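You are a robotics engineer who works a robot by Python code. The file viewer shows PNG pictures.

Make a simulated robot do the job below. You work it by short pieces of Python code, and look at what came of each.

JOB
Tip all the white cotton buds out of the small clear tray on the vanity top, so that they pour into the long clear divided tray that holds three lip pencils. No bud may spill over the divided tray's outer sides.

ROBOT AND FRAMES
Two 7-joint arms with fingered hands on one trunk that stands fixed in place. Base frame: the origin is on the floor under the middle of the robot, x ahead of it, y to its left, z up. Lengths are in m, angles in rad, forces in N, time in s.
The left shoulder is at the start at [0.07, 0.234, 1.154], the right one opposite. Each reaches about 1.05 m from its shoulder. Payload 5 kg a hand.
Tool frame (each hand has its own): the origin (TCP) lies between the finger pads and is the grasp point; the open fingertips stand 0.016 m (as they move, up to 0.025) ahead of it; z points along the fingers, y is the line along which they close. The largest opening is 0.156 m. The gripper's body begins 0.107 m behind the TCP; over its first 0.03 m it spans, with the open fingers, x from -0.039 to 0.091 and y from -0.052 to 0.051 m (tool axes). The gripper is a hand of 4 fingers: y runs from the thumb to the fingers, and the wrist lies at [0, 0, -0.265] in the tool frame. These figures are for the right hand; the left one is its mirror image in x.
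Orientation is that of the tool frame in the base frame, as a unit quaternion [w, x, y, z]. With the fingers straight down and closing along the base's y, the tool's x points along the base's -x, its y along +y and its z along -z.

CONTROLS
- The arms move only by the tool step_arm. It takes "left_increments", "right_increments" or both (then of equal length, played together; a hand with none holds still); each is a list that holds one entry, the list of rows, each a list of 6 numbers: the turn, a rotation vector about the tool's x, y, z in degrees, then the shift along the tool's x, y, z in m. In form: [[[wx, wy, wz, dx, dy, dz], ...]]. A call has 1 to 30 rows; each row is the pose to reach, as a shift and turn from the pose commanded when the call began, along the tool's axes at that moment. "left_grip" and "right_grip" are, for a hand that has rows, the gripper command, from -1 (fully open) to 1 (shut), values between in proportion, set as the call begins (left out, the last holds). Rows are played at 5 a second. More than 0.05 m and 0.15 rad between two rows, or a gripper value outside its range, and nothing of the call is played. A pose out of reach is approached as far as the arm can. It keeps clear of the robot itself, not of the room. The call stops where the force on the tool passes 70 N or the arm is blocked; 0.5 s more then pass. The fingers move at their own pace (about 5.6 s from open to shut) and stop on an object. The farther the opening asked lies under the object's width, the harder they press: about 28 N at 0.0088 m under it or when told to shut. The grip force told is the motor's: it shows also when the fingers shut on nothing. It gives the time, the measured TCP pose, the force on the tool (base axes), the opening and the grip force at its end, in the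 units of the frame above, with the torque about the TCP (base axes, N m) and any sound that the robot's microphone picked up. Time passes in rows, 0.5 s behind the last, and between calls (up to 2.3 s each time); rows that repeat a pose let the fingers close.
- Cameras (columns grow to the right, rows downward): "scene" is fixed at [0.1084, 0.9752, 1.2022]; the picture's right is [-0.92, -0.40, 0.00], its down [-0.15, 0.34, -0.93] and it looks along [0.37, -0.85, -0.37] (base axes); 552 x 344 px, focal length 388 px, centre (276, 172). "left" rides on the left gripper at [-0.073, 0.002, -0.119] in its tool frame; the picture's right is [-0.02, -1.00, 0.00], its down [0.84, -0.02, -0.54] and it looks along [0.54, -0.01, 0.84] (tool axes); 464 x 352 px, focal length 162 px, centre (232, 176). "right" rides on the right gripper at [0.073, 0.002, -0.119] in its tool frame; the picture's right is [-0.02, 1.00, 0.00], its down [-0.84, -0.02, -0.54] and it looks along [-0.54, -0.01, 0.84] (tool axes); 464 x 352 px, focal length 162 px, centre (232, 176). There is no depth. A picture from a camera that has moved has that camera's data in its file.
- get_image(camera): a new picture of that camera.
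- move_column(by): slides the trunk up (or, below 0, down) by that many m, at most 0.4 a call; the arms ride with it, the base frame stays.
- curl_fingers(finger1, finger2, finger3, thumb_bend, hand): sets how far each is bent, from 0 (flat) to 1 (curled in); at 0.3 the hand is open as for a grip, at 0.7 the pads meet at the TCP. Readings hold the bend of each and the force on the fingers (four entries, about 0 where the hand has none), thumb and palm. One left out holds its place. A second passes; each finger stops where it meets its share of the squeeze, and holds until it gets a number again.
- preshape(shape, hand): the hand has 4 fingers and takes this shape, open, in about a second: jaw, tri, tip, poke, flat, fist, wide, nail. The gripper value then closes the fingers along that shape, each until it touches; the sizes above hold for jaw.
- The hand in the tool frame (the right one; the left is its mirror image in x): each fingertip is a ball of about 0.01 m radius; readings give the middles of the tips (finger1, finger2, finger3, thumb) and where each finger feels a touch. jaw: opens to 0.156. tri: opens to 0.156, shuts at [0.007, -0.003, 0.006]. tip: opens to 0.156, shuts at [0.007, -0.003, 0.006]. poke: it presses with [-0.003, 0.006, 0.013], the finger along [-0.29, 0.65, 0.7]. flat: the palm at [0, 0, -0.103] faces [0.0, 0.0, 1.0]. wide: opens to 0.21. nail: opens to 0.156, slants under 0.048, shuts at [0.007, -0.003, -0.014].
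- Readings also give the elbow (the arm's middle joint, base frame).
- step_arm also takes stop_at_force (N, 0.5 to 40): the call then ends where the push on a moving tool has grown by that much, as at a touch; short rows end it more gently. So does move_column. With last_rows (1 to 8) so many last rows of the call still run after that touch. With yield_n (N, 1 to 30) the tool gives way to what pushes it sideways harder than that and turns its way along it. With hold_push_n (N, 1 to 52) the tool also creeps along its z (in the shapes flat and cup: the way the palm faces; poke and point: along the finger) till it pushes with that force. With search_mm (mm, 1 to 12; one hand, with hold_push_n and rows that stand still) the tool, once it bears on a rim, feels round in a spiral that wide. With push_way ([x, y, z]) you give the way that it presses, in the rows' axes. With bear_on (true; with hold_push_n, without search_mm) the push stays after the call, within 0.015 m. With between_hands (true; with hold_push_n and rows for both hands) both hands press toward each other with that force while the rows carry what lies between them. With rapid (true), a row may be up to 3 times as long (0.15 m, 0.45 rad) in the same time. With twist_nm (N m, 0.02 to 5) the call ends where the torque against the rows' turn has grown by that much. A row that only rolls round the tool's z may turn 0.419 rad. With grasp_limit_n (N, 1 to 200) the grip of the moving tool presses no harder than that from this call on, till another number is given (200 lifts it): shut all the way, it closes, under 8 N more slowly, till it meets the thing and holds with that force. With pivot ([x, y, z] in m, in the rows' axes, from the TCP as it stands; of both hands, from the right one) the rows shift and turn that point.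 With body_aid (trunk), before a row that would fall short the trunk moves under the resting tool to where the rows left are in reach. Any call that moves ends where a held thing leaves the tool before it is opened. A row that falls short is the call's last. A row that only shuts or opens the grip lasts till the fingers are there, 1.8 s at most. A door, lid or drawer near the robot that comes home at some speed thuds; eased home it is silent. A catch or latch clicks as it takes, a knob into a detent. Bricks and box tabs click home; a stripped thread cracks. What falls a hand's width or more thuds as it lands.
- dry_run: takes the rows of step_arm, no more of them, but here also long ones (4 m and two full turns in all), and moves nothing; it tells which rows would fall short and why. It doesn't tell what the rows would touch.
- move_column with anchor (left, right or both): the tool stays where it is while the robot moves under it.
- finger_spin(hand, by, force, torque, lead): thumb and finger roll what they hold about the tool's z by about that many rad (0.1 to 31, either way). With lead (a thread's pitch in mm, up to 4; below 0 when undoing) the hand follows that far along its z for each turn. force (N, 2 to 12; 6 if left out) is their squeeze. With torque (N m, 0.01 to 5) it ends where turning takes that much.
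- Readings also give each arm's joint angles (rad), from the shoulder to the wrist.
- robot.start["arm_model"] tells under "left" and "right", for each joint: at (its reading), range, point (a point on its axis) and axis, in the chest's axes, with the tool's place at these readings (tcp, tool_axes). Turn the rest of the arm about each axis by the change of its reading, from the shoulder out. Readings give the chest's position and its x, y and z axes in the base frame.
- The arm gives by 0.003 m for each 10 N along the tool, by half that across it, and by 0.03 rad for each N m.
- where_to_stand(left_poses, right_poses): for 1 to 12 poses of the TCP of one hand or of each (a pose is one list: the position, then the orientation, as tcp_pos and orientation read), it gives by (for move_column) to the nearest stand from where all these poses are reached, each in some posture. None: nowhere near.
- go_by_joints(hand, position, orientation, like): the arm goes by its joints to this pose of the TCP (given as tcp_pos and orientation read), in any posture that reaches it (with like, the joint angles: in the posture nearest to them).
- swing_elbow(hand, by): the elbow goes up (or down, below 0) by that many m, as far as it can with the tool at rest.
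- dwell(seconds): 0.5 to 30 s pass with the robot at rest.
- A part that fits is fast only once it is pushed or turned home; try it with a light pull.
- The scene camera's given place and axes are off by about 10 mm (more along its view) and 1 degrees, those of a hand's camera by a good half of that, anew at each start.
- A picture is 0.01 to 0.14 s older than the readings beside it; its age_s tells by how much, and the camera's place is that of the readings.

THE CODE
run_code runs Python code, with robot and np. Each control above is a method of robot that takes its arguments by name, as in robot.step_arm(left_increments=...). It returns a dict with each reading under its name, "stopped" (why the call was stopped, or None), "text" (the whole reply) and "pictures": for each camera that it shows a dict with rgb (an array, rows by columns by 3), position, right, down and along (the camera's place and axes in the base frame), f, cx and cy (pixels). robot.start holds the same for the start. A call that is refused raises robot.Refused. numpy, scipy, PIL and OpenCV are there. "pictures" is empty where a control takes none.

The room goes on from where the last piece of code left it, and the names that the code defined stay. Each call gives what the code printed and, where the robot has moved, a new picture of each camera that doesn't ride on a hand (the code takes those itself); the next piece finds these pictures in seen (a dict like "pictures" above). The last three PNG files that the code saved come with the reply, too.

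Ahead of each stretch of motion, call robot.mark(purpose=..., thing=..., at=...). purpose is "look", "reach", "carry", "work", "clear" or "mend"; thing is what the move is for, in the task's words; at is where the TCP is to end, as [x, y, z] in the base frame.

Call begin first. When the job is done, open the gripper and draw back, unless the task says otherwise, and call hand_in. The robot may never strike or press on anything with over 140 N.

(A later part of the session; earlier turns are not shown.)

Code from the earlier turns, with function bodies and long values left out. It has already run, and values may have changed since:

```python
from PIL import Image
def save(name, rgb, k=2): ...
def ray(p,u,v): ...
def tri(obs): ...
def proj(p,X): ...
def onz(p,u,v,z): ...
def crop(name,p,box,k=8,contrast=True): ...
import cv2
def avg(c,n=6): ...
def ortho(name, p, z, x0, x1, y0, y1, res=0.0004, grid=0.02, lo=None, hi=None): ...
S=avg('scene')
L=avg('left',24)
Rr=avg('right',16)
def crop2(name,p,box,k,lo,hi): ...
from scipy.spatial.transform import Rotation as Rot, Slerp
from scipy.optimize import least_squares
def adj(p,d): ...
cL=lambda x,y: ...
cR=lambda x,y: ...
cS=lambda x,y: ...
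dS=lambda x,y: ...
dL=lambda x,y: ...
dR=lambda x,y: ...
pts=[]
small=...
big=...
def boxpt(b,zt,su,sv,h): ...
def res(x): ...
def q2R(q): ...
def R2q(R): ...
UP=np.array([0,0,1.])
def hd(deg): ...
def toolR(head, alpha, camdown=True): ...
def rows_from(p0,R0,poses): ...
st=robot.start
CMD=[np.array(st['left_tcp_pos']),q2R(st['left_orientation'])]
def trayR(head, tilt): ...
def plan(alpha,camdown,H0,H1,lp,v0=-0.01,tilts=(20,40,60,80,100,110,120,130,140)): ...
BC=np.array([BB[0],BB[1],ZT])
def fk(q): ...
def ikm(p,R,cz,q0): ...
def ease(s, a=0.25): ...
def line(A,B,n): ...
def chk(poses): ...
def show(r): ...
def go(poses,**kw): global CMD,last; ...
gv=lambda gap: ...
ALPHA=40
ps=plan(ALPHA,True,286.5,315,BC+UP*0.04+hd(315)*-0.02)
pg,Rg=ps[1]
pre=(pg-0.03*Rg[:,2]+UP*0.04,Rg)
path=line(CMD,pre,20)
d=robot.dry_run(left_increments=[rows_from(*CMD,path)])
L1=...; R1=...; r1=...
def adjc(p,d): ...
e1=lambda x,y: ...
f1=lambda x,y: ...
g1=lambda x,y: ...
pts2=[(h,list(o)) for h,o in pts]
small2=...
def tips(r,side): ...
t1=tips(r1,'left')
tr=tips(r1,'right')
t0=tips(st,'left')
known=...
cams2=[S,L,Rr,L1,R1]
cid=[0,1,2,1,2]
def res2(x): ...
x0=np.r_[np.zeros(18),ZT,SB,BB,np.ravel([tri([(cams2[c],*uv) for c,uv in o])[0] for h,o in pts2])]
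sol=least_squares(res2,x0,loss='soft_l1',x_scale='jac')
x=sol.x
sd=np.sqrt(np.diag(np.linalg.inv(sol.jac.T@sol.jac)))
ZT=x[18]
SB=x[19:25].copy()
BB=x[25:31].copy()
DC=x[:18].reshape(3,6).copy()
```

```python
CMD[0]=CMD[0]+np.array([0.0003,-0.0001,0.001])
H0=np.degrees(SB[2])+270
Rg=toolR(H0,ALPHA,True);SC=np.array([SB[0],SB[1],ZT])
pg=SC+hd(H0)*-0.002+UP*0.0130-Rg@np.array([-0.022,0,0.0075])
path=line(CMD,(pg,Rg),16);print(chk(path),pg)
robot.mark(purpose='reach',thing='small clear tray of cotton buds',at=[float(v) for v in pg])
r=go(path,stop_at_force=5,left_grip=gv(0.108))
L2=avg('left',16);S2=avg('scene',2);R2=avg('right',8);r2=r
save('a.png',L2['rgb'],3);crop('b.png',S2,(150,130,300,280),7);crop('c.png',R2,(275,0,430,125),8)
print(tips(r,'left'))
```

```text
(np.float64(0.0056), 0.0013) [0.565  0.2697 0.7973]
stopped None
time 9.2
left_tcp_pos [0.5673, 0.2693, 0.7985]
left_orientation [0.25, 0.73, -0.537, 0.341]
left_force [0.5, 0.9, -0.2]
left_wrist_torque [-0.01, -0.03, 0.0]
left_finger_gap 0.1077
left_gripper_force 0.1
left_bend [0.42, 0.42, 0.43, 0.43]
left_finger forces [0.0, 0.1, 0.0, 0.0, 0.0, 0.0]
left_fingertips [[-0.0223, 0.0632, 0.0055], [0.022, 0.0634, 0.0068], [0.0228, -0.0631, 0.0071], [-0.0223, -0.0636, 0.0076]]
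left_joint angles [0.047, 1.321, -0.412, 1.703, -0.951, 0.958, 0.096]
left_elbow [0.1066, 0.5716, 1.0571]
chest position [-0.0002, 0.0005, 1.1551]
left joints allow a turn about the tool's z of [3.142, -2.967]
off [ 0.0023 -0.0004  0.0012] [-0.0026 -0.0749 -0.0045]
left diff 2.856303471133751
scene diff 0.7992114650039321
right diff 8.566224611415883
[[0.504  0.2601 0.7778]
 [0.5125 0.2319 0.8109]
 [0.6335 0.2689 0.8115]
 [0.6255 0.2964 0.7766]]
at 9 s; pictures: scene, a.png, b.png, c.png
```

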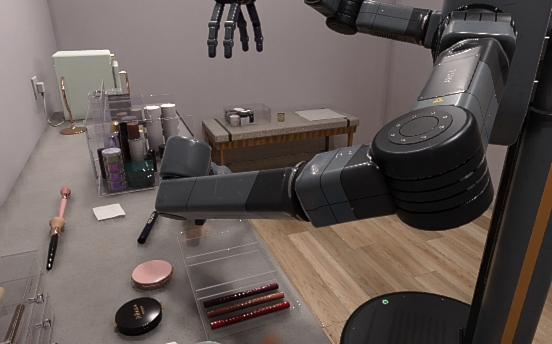

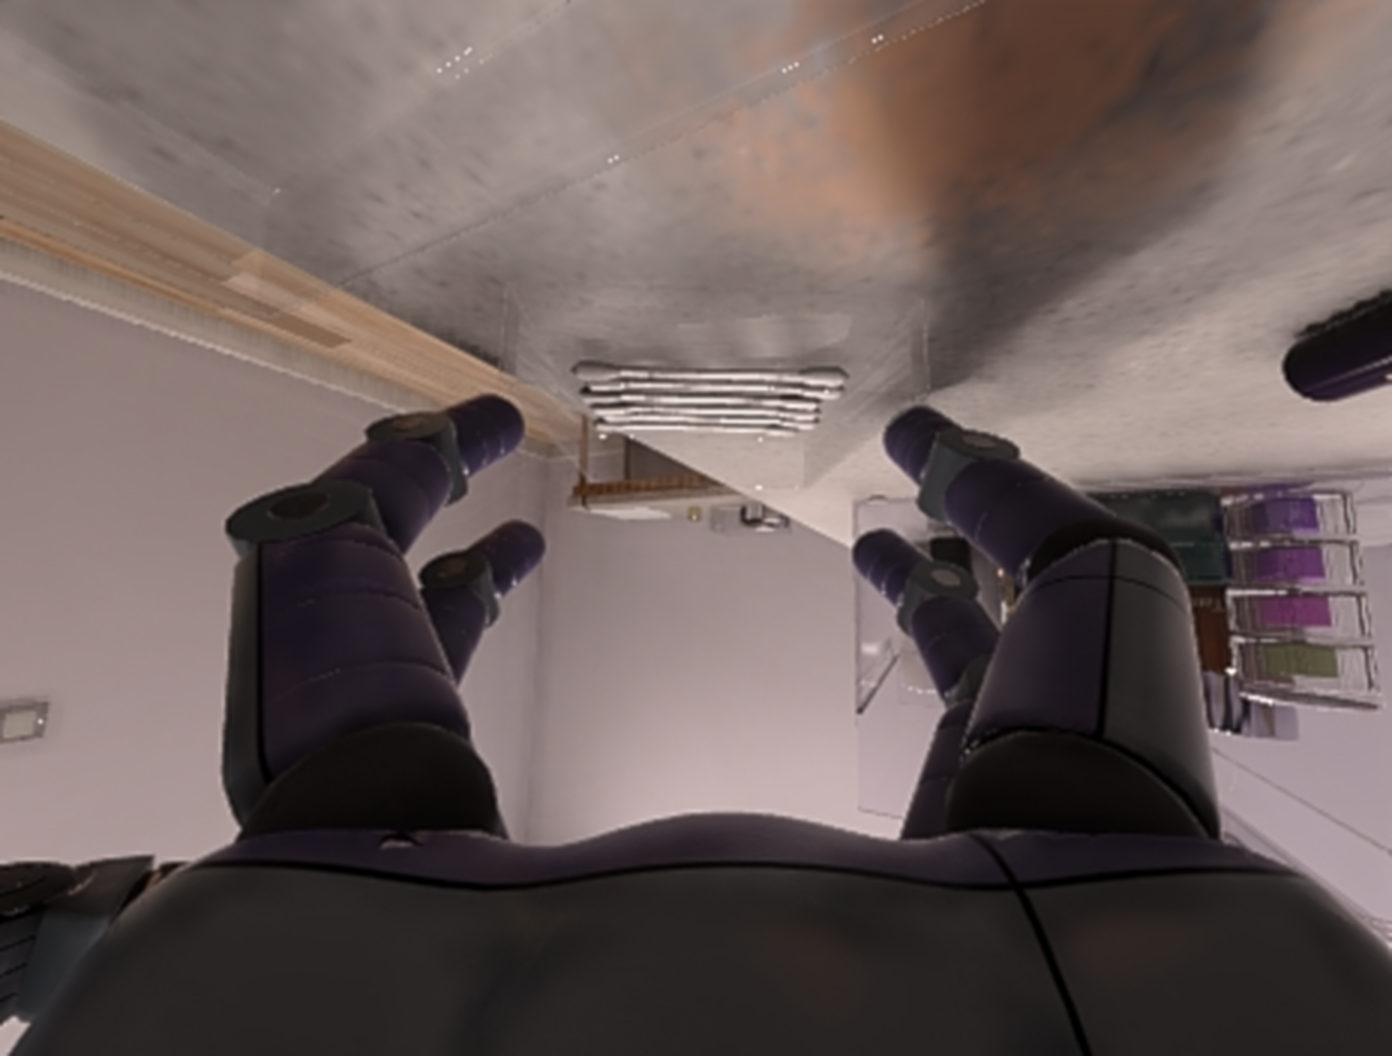

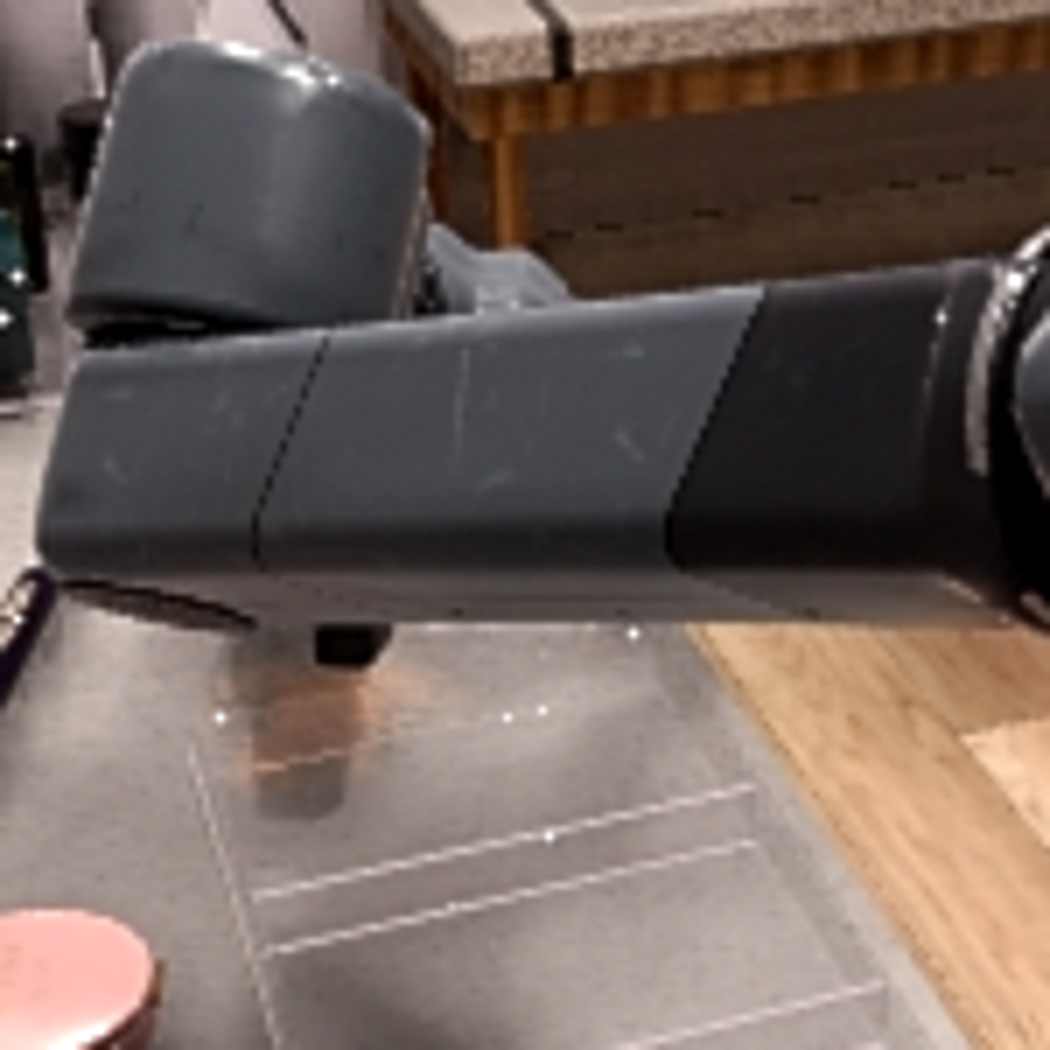

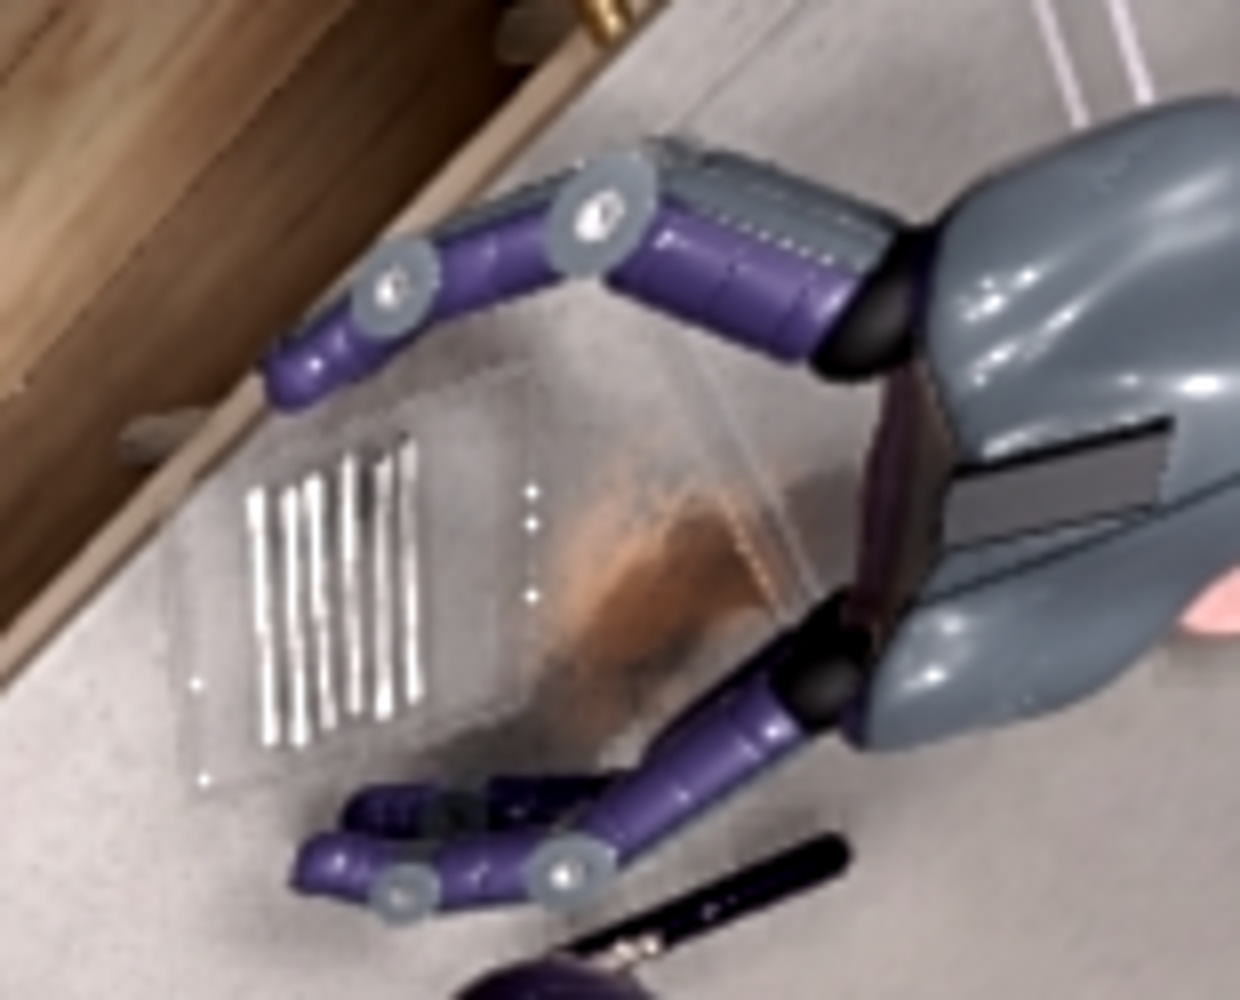

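```python
def overlay(name,p,box,k,corners,extra=()):
    im=np.array(crop(name,p,box,k)).copy()
    for X in list(corners):
        uv=(proj(p,X)-np.array(box[:2]))*k;cv2.circle(im,(int(uv[0]),int(uv[1])),4,(0,255,0),1)
    for X in extra:
        uv=(proj(p,X)-np.array(box[:2]))*k;cv2.circle(im,(int(uv[0]),int(uv[1])),4,(255,0,0),1)
    Image.fromarray(im).save(name)
cor=[boxpt(SB,ZT,a,b,h) for a in (-1,1) for b in (-1,1) for h in (0,1)]
corB=[boxpt(BB,ZT,a,b,h) for a in (-1,1) for b in (-1,) for h in (0,1)]
BUDS=x[31:67].reshape(-1,3).copy()
overlay('a.png',adjc(L2,DC[1]),(150,80,325,175),8,cor,list(BUDS)+list(tips(r2,'left')))
overlay('b.png',adjc(R2,DC[2]),(275,20,400,125),9,cor+corB,list(tips(r2,'left')))
```

```text
at 9 s; pictures: a.png, b.png
```

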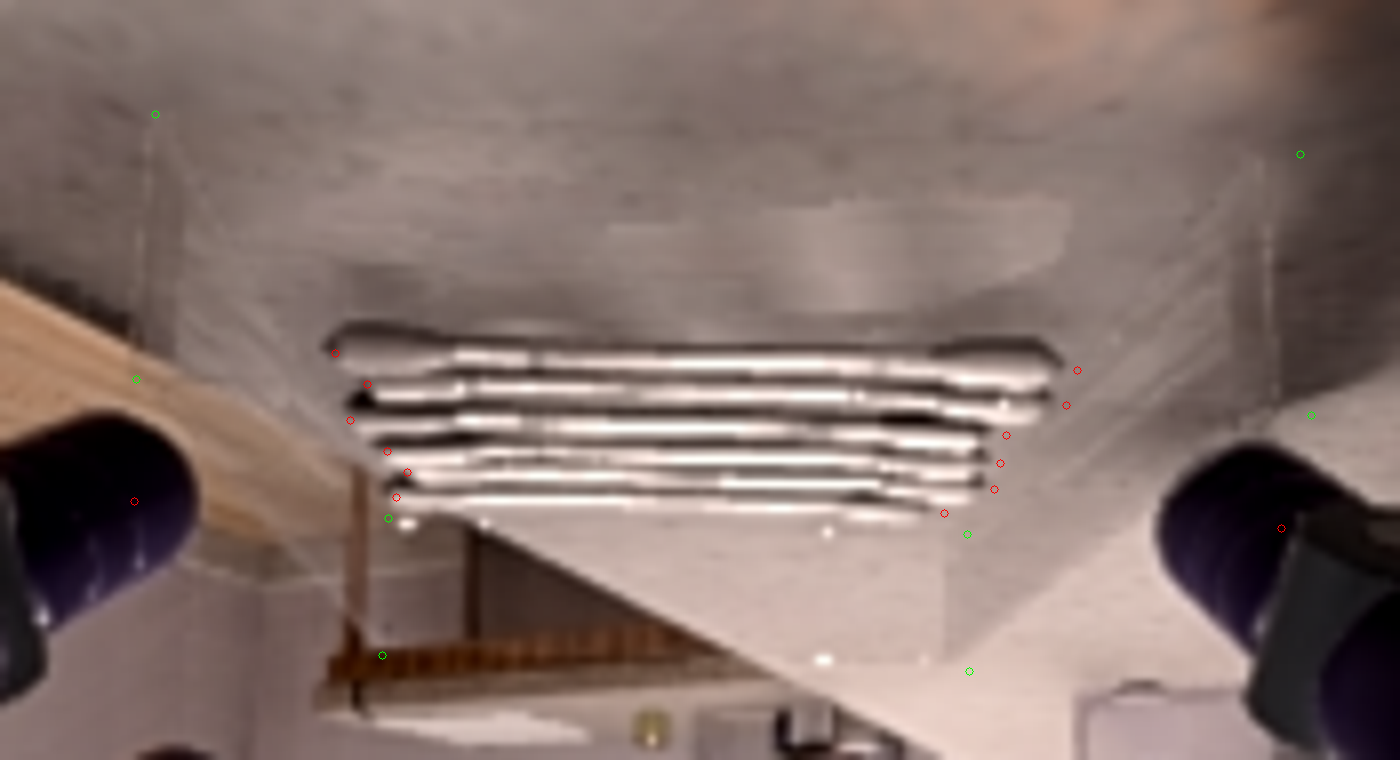

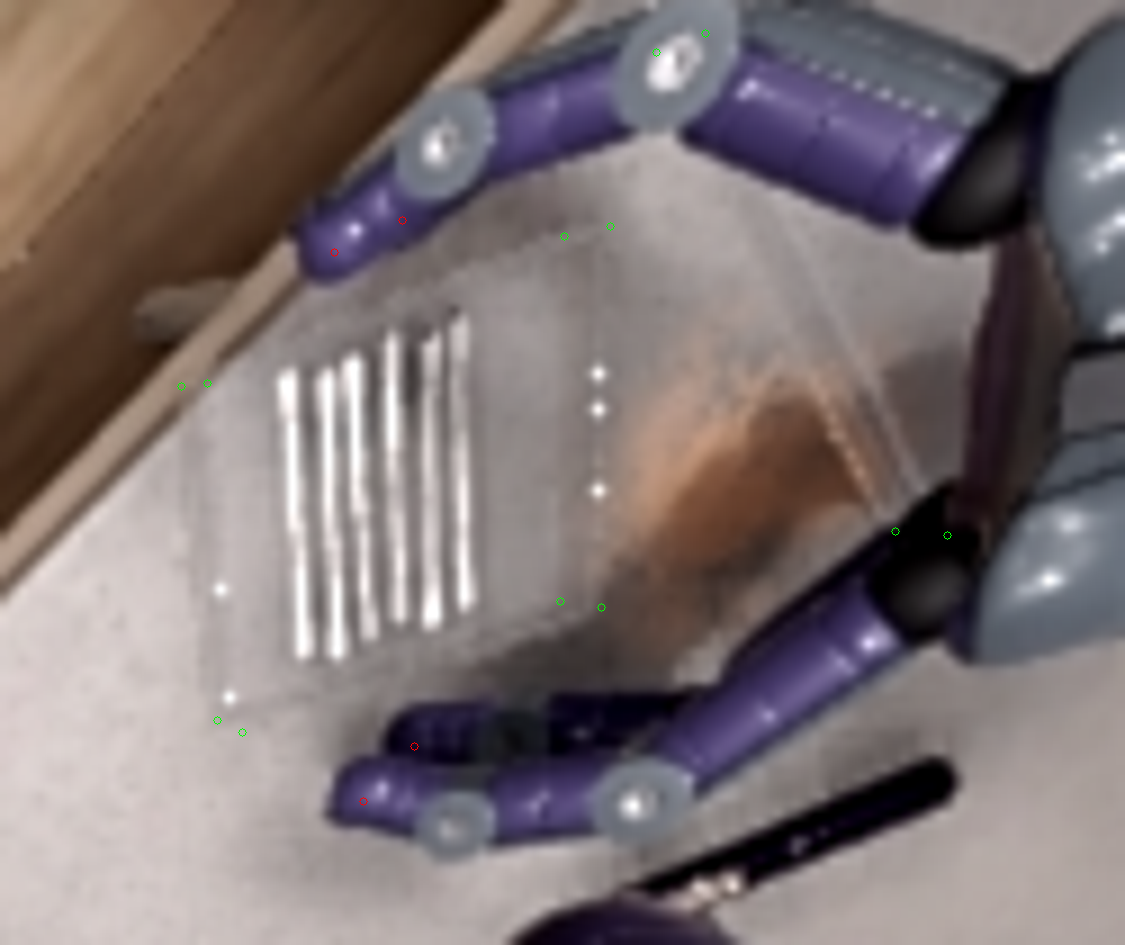

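```python
pg2=CMD[0]-UP*0.0015
robot.mark(purpose='reach',thing='small clear tray of cotton buds',at=[float(v) for v in pg2])
path=line(CMD,(pg2,Rg),2)+[(pg2,Rg)]*5
r=go(path,left_grip=gv(0.074),grasp_limit_n=18)
print(r['text'])
L3=avg('left',10);R3=avg('right',6);r3=r
save('a.png',L3['rgb'],3);crop('b.png',L3,(150,80,325,200),7);crop('c.png',R3,(275,0,430,125),8)
```

```text
stopped None
time 11.9
left_tcp_pos [0.5667, 0.2705, 0.7975]
left_orientation [0.25, 0.73, -0.537, 0.341]
left_force [1.1, 0.8, 1.1]
left_wrist_torque [0.04, 0.01, 0.03]
left_finger_gap 0.0747
left_gripper_force 2.2
left_bend [0.5, 0.59, 0.59, 0.47]
left_finger forces [8.4, 0.0, 0.1, 0.0, 8.8, 0.0]
left_fingertips [[-0.0224, 0.0485, 0.0066], [0.0221, 0.0312, 0.0052], [0.0222, -0.0313, 0.005], [-0.0223, -0.0541, 0.0057]]
left_joint angles [0.045, 1.321, -0.412, 1.702, -0.951, 0.958, 0.094]
left_elbow [0.1066, 0.5716, 1.0571]
chest position [-0.0003, 0.0004, 1.1551]
left_mean force [0.23, 0.07, 1.2]
left_touch [[-0.0219, 0.0421, 0.0067], None, None, [-0.0218, -0.048, 0.0069]]
right_mean force [-0.02, -0.05, 0.1]
left joints allow a turn about the tool's z of [3.142, -2.967]
off [0.0017 0.0008 0.0017] [-0.0026 -0.0749 -0.0045]
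time: 11.9
left_tcp_pos: [0.5667, 0.2705, 0.7975]
left_orientation: [0.25, 0.73, -0.537, 0.341]
left_force: [1.1, 0.8, 1.1]
left_mean force: [0.23, 0.07, 1.2]
left_wrist_torque: [0.04, 0.01, 0.03]
left_finger_gap: 0.0747
left_gripper_force: 2.2
left_shape: jaw
left_bend: [0.5, 0.59, 0.59, 0.47]
left_finger forces: [8.4, 0.0, 0.1, 0.0, 8.8, 0.0]
left_fingertips: [[-0.0224, 0.0485, 0.0066], [0.0221, 0.0312, 0.0052], [0.0222, -0.0313, 0.005], [-0.0223, -0.0541, 0.0057]]
left_touch: [[-0.0219, 0.0421, 0.0067], -, -, [-0.0218, -0.048, 0.0069]]
left_joint angles: [0.045, 1.321, -0.412, 1.702, -0.951, 0.958, 0.094]
left_elbow: [0.1066, 0.5716, 1.0571]
right_tcp_pos: [0.6144, 0.0603, 1.1241]
right_orientation: [0.0, 0.001, 1.0, 0.0]
right_force: [-0.3, 0.0, -1.1]
right_mean force: [-0.02, -0.05, 0.1]
right_wrist_torque: [-0.02, -0.03, -0.02]
right_finger_gap: 0.1557
right_gripper_force: 0.0
right_shape: jaw
right_bend: [0.3, 0.3, 0.3, 0.3]
right_finger forces: [0.1, 0.0, 0.1, 0.1, 0.0, 0.0]
right_fingertips: [[0.0213, 0.0867, 0.0055], [-0.0218, 0.087, 0.0064], [-0.0224, -0.087, 0.0062], [0.0216, -0.087, 0.0056]]
right_joint angles: [1.684, 0.222, -1.164, 1.482, 1.651, -2.009, -0.271]
right_elbow: [0.4149, -0.2816, 1.2078]
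left joints allow a turn about the tool's z of: [3.142, -2.967]
trunk travel left (down, up): [-0.539, 0.401]
chest position: [-0.0003, 0.0004, 1.1551]
chest axes: [[1.0, 0.0, -0.0001], [0.0, 1.0, -0.0002], [0.0001, 0.0002, 1.0]]
left diff 1.667427916013584
right diff 2.3000302050679204
at 12 s; pictures: scene, a.png, b.png, c.png
```

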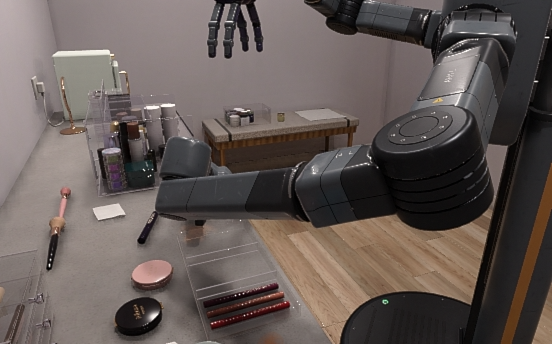

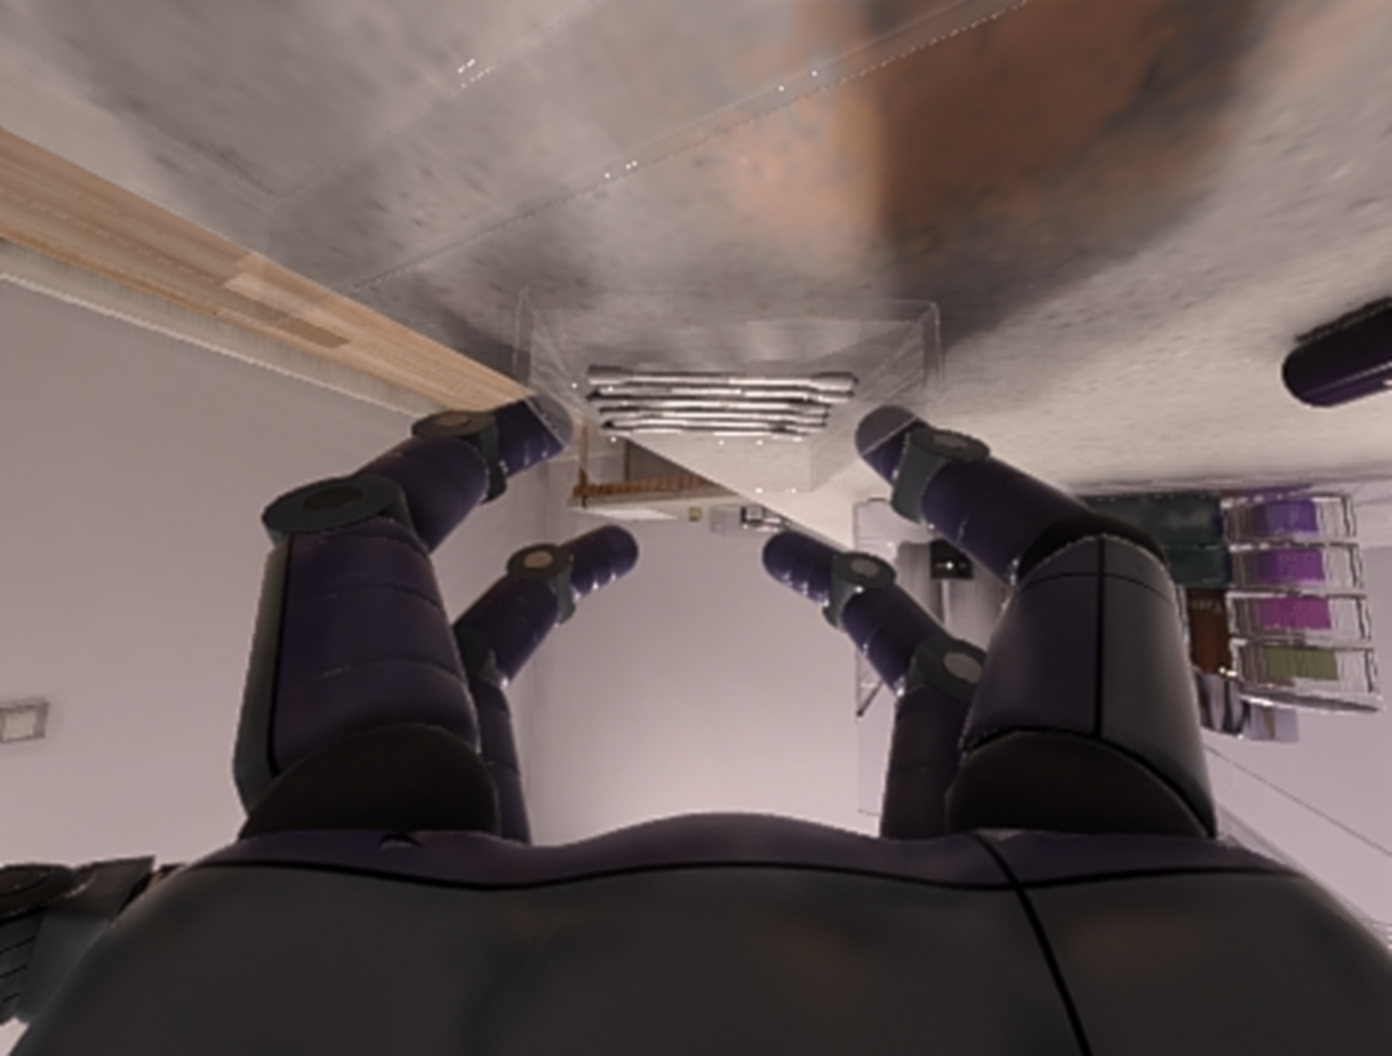

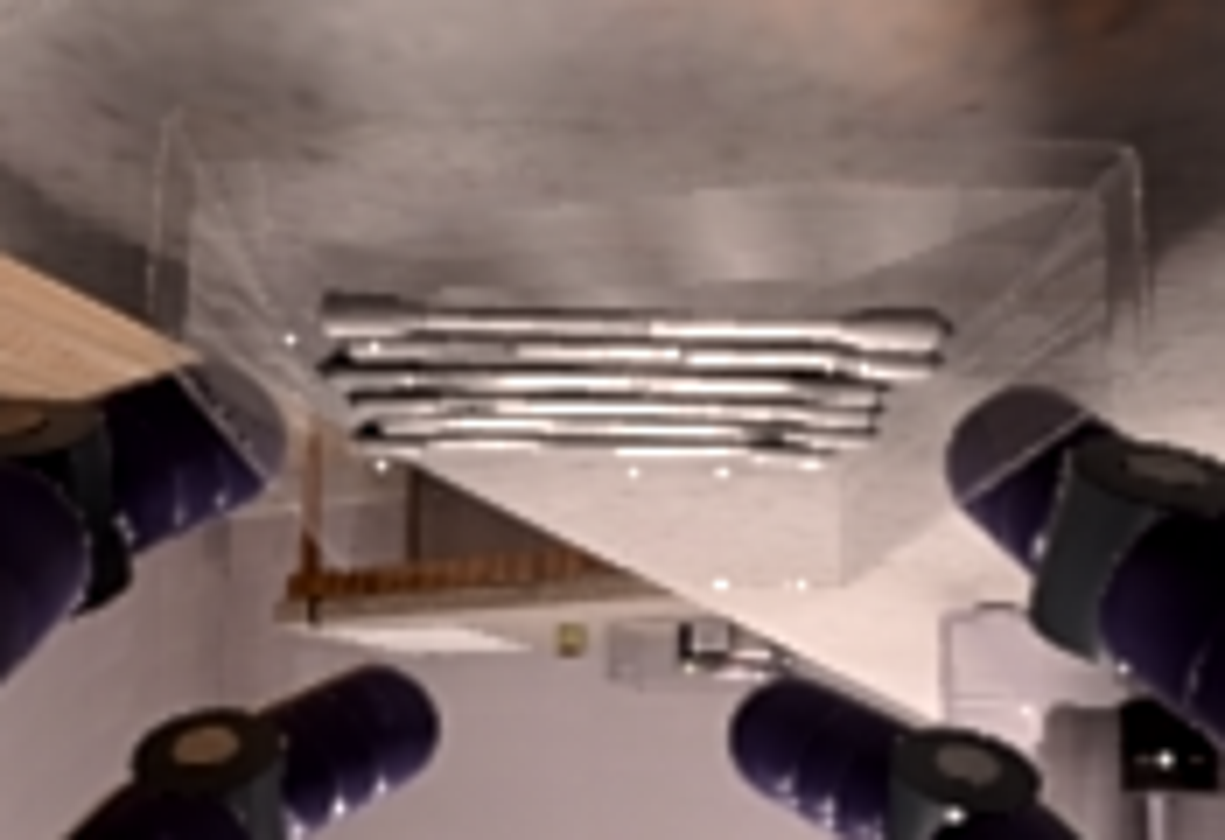

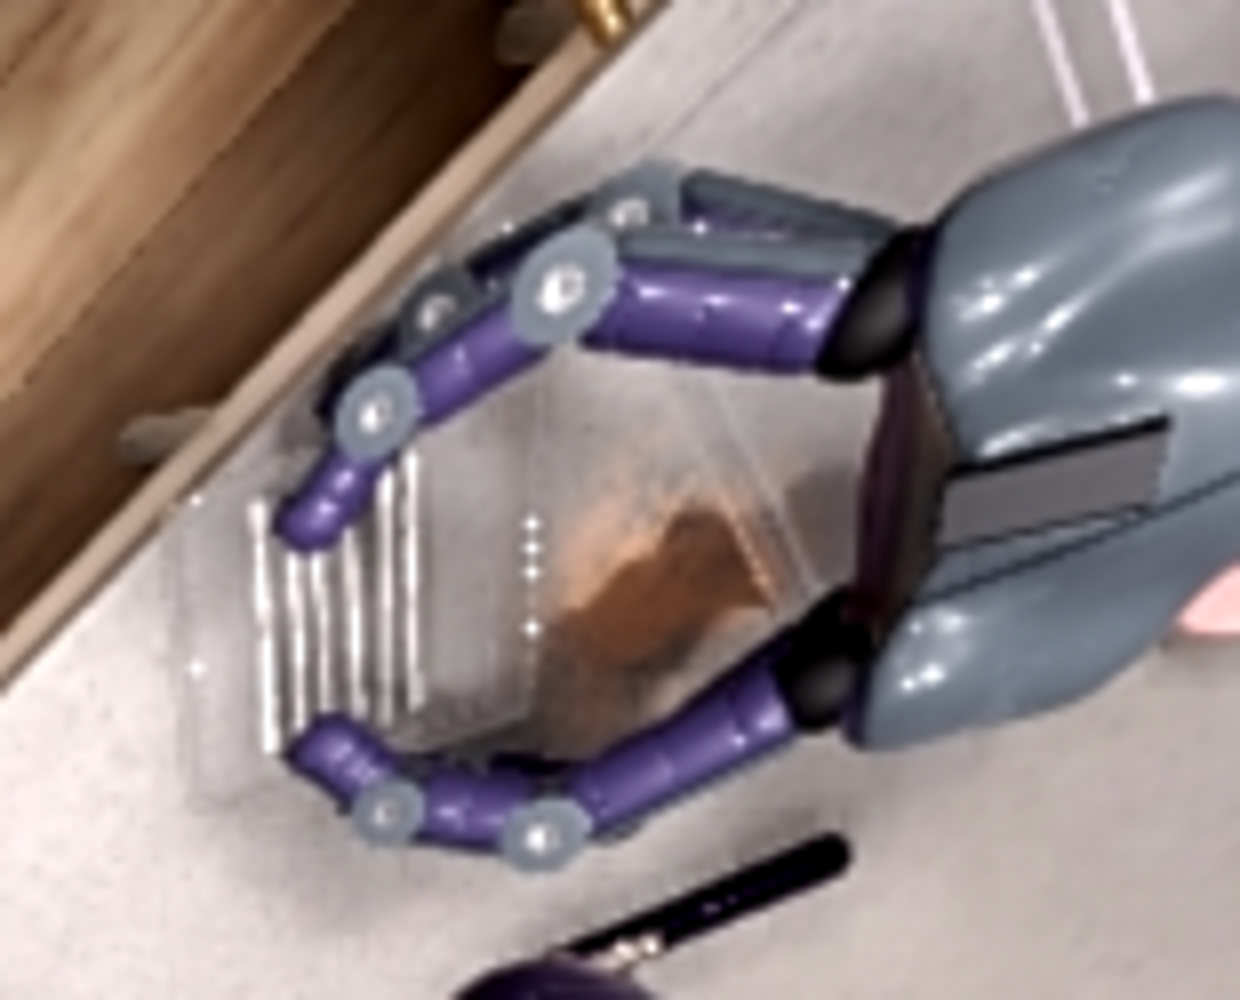

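```python
GP=[CMD[0].copy(),CMD[1].copy()]
OFF=np.array([0.0015,0.0002,0.0013])   # measured minus commanded
up=(GP[0]+UP*0.04,GP[1])
robot.mark(purpose='carry',thing='small clear tray of cotton buds',at=[float(v) for v in up[0]])
r=go(line(CMD,up,6))
L4=avg('left',10);R4=avg('right',6);r4=r
save('a.png',L4['rgb'],3);crop('b.png',L4,(150,80,325,200),7);crop('c.png',R4,(275,0,430,125),8)
```

```text
stopped stopped in row 6 (left hand): the held thing left the tool; the commanded pose is now the measured one
time 13.5
left_tcp_pos [0.5661, 0.2697, 0.8362]
left_orientation [0.25, 0.73, -0.537, 0.341]
left_force [-0.1, -0.1, 0.6]
left_wrist_torque [0.02, 0.02, 0.0]
left_finger_gap 0.0725
left_gripper_force 0.1
left_bend [0.52, 0.52, 0.52, 0.51]
left_finger forces [0.1, 0.1, 0.1, 0.0, 0.0, 0.0]
left_fingertips [[-0.0214, 0.0456, 0.0055], [0.0224, 0.0452, 0.0068], [0.022, -0.0463, 0.006], [-0.0221, -0.0465, 0.0061]]
left_joint angles [0.037, 1.395, -0.368, 1.752, -0.902, 0.965, 0.133]
left_elbow [0.1042, 0.5781, 1.0834]
chest position [-0.0001, 0.0005, 1.1551]
left joints allow a turn about the tool's z of [3.316, -2.967]
stopped in row 6 (left hand) the held thing left the tool; the commanded pose is now the measured one
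off [0.0011 0.     0.0004] [-0.0026 -0.0749 -0.0045]
left diff 1.6852550287356323
right diff 2.653113162878788
at 13 s; pictures: scene, a.png, b.png, c.png
```

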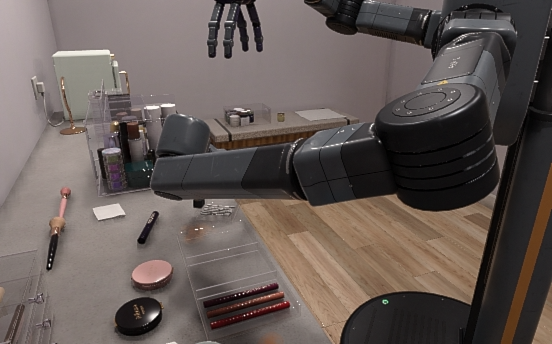

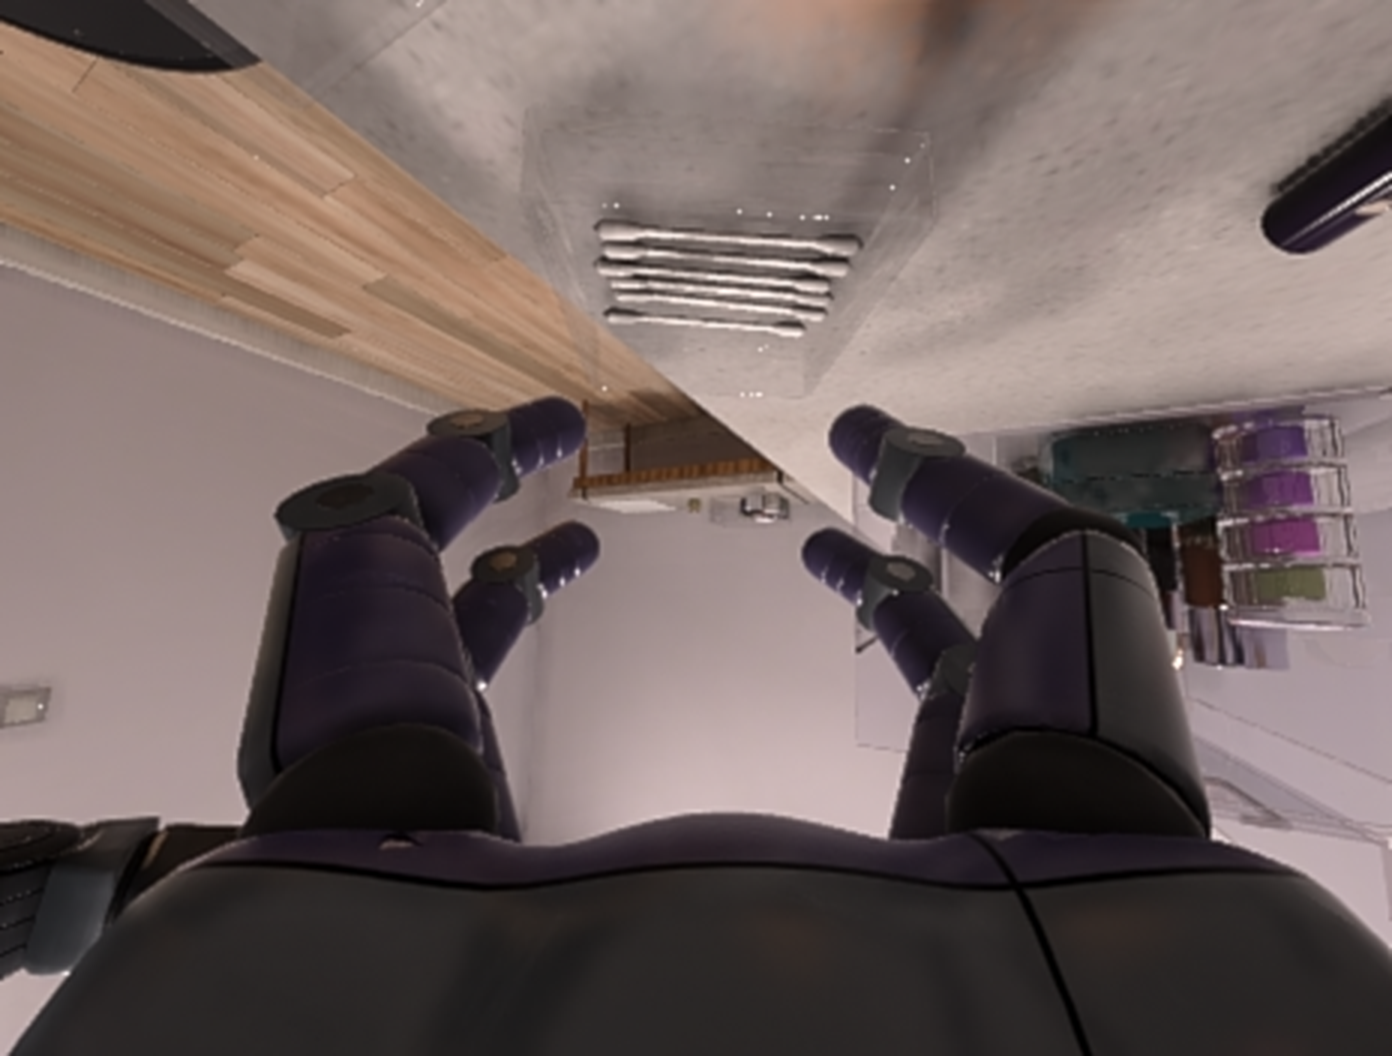

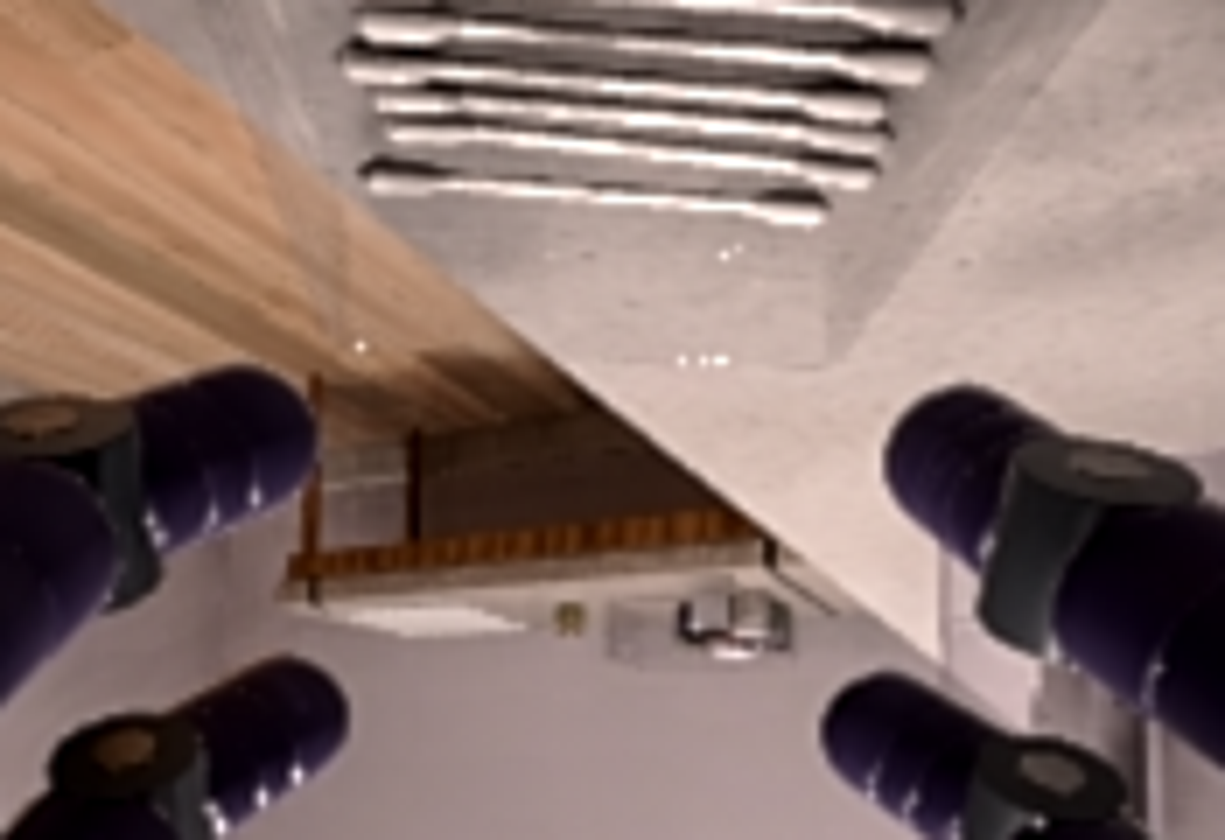

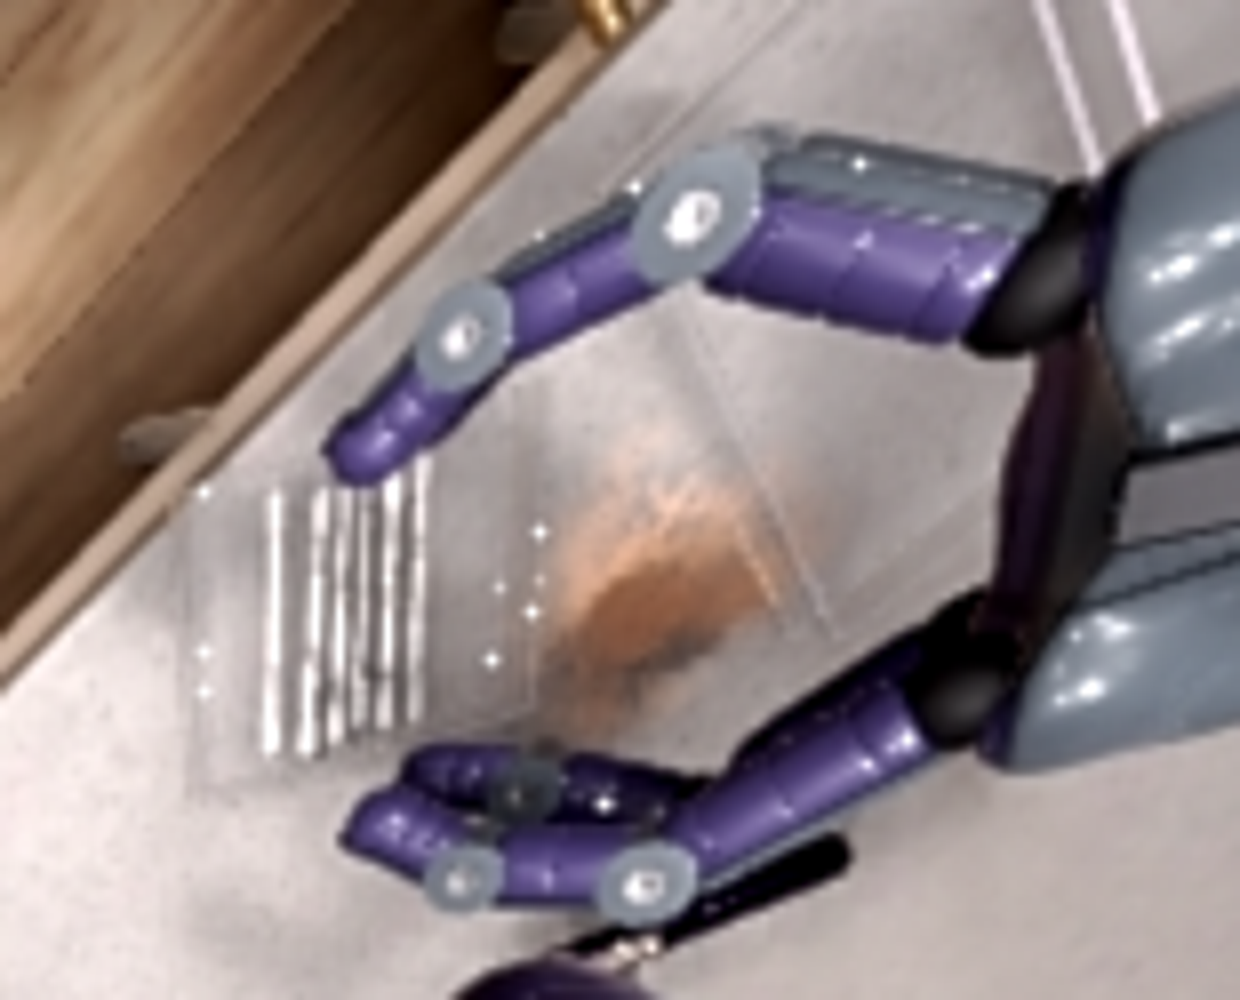

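```python
crop2('a.png',L4,(160,25,325,140),8,-35,60)
overlay('b.png',adjc(L4,DC[1]),(160,25,325,140),8,cor,list(BUDS))
print(r4['text'])
```

```text
time: 13.5
left_tcp_pos: [0.5661, 0.2697, 0.8362]
left_orientation: [0.25, 0.73, -0.537, 0.341]
left_force: [-0.1, -0.1, 0.6]
left_wrist_torque: [0.02, 0.02, 0.0]
left_finger_gap: 0.0725
left_gripper_force: 0.1
left_shape: jaw
left_bend: [0.52, 0.52, 0.52, 0.51]
left_finger forces: [0.1, 0.1, 0.1, 0.0, 0.0, 0.0]
left_fingertips: [[-0.0214, 0.0456, 0.0055], [0.0224, 0.0452, 0.0068], [0.022, -0.0463, 0.006], [-0.0221, -0.0465, 0.0061]]
left_joint angles: [0.037, 1.395, -0.368, 1.752, -0.902, 0.965, 0.133]
left_elbow: [0.1042, 0.5781, 1.0834]
right_tcp_pos: [0.6145, 0.0604, 1.124]
right_orientation: [0.0, 0.001, 1.0, 0.0]
right_force: [0.6, -0.2, 1.1]
right_wrist_torque: [0.03, -0.03, 0.03]
right_finger_gap: 0.1557
right_gripper_force: 0.0
right_shape: jaw
right_bend: [0.3, 0.3, 0.3, 0.3]
right_finger forces: [0.0, 0.1, 0.1, 0.1, 0.0, 0.1]
right_fingertips: [[0.0213, 0.0867, 0.0055], [-0.0218, 0.087, 0.0064], [-0.0224, -0.087, 0.0062], [0.0216, -0.087, 0.0056]]
right_joint angles: [1.684, 0.222, -1.164, 1.482, 1.651, -2.009, -0.271]
right_elbow: [0.4149, -0.2816, 1.2078]
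left joints allow a turn about the tool's z of: [3.316, -2.967]
trunk travel left (down, up): [-0.54, 0.4]
chest position: [-0.0001, 0.0005, 1.1551]
chest axes: [[1.0, 0.0, -0.0002], [0.0, 1.0, -0.0003], [0.0002, 0.0003, 1.0]]
stopped in row 6 (left hand): the held thing left the tool; the commanded pose is now the measured one
at 13 s; pictures: a.png, b.png
```

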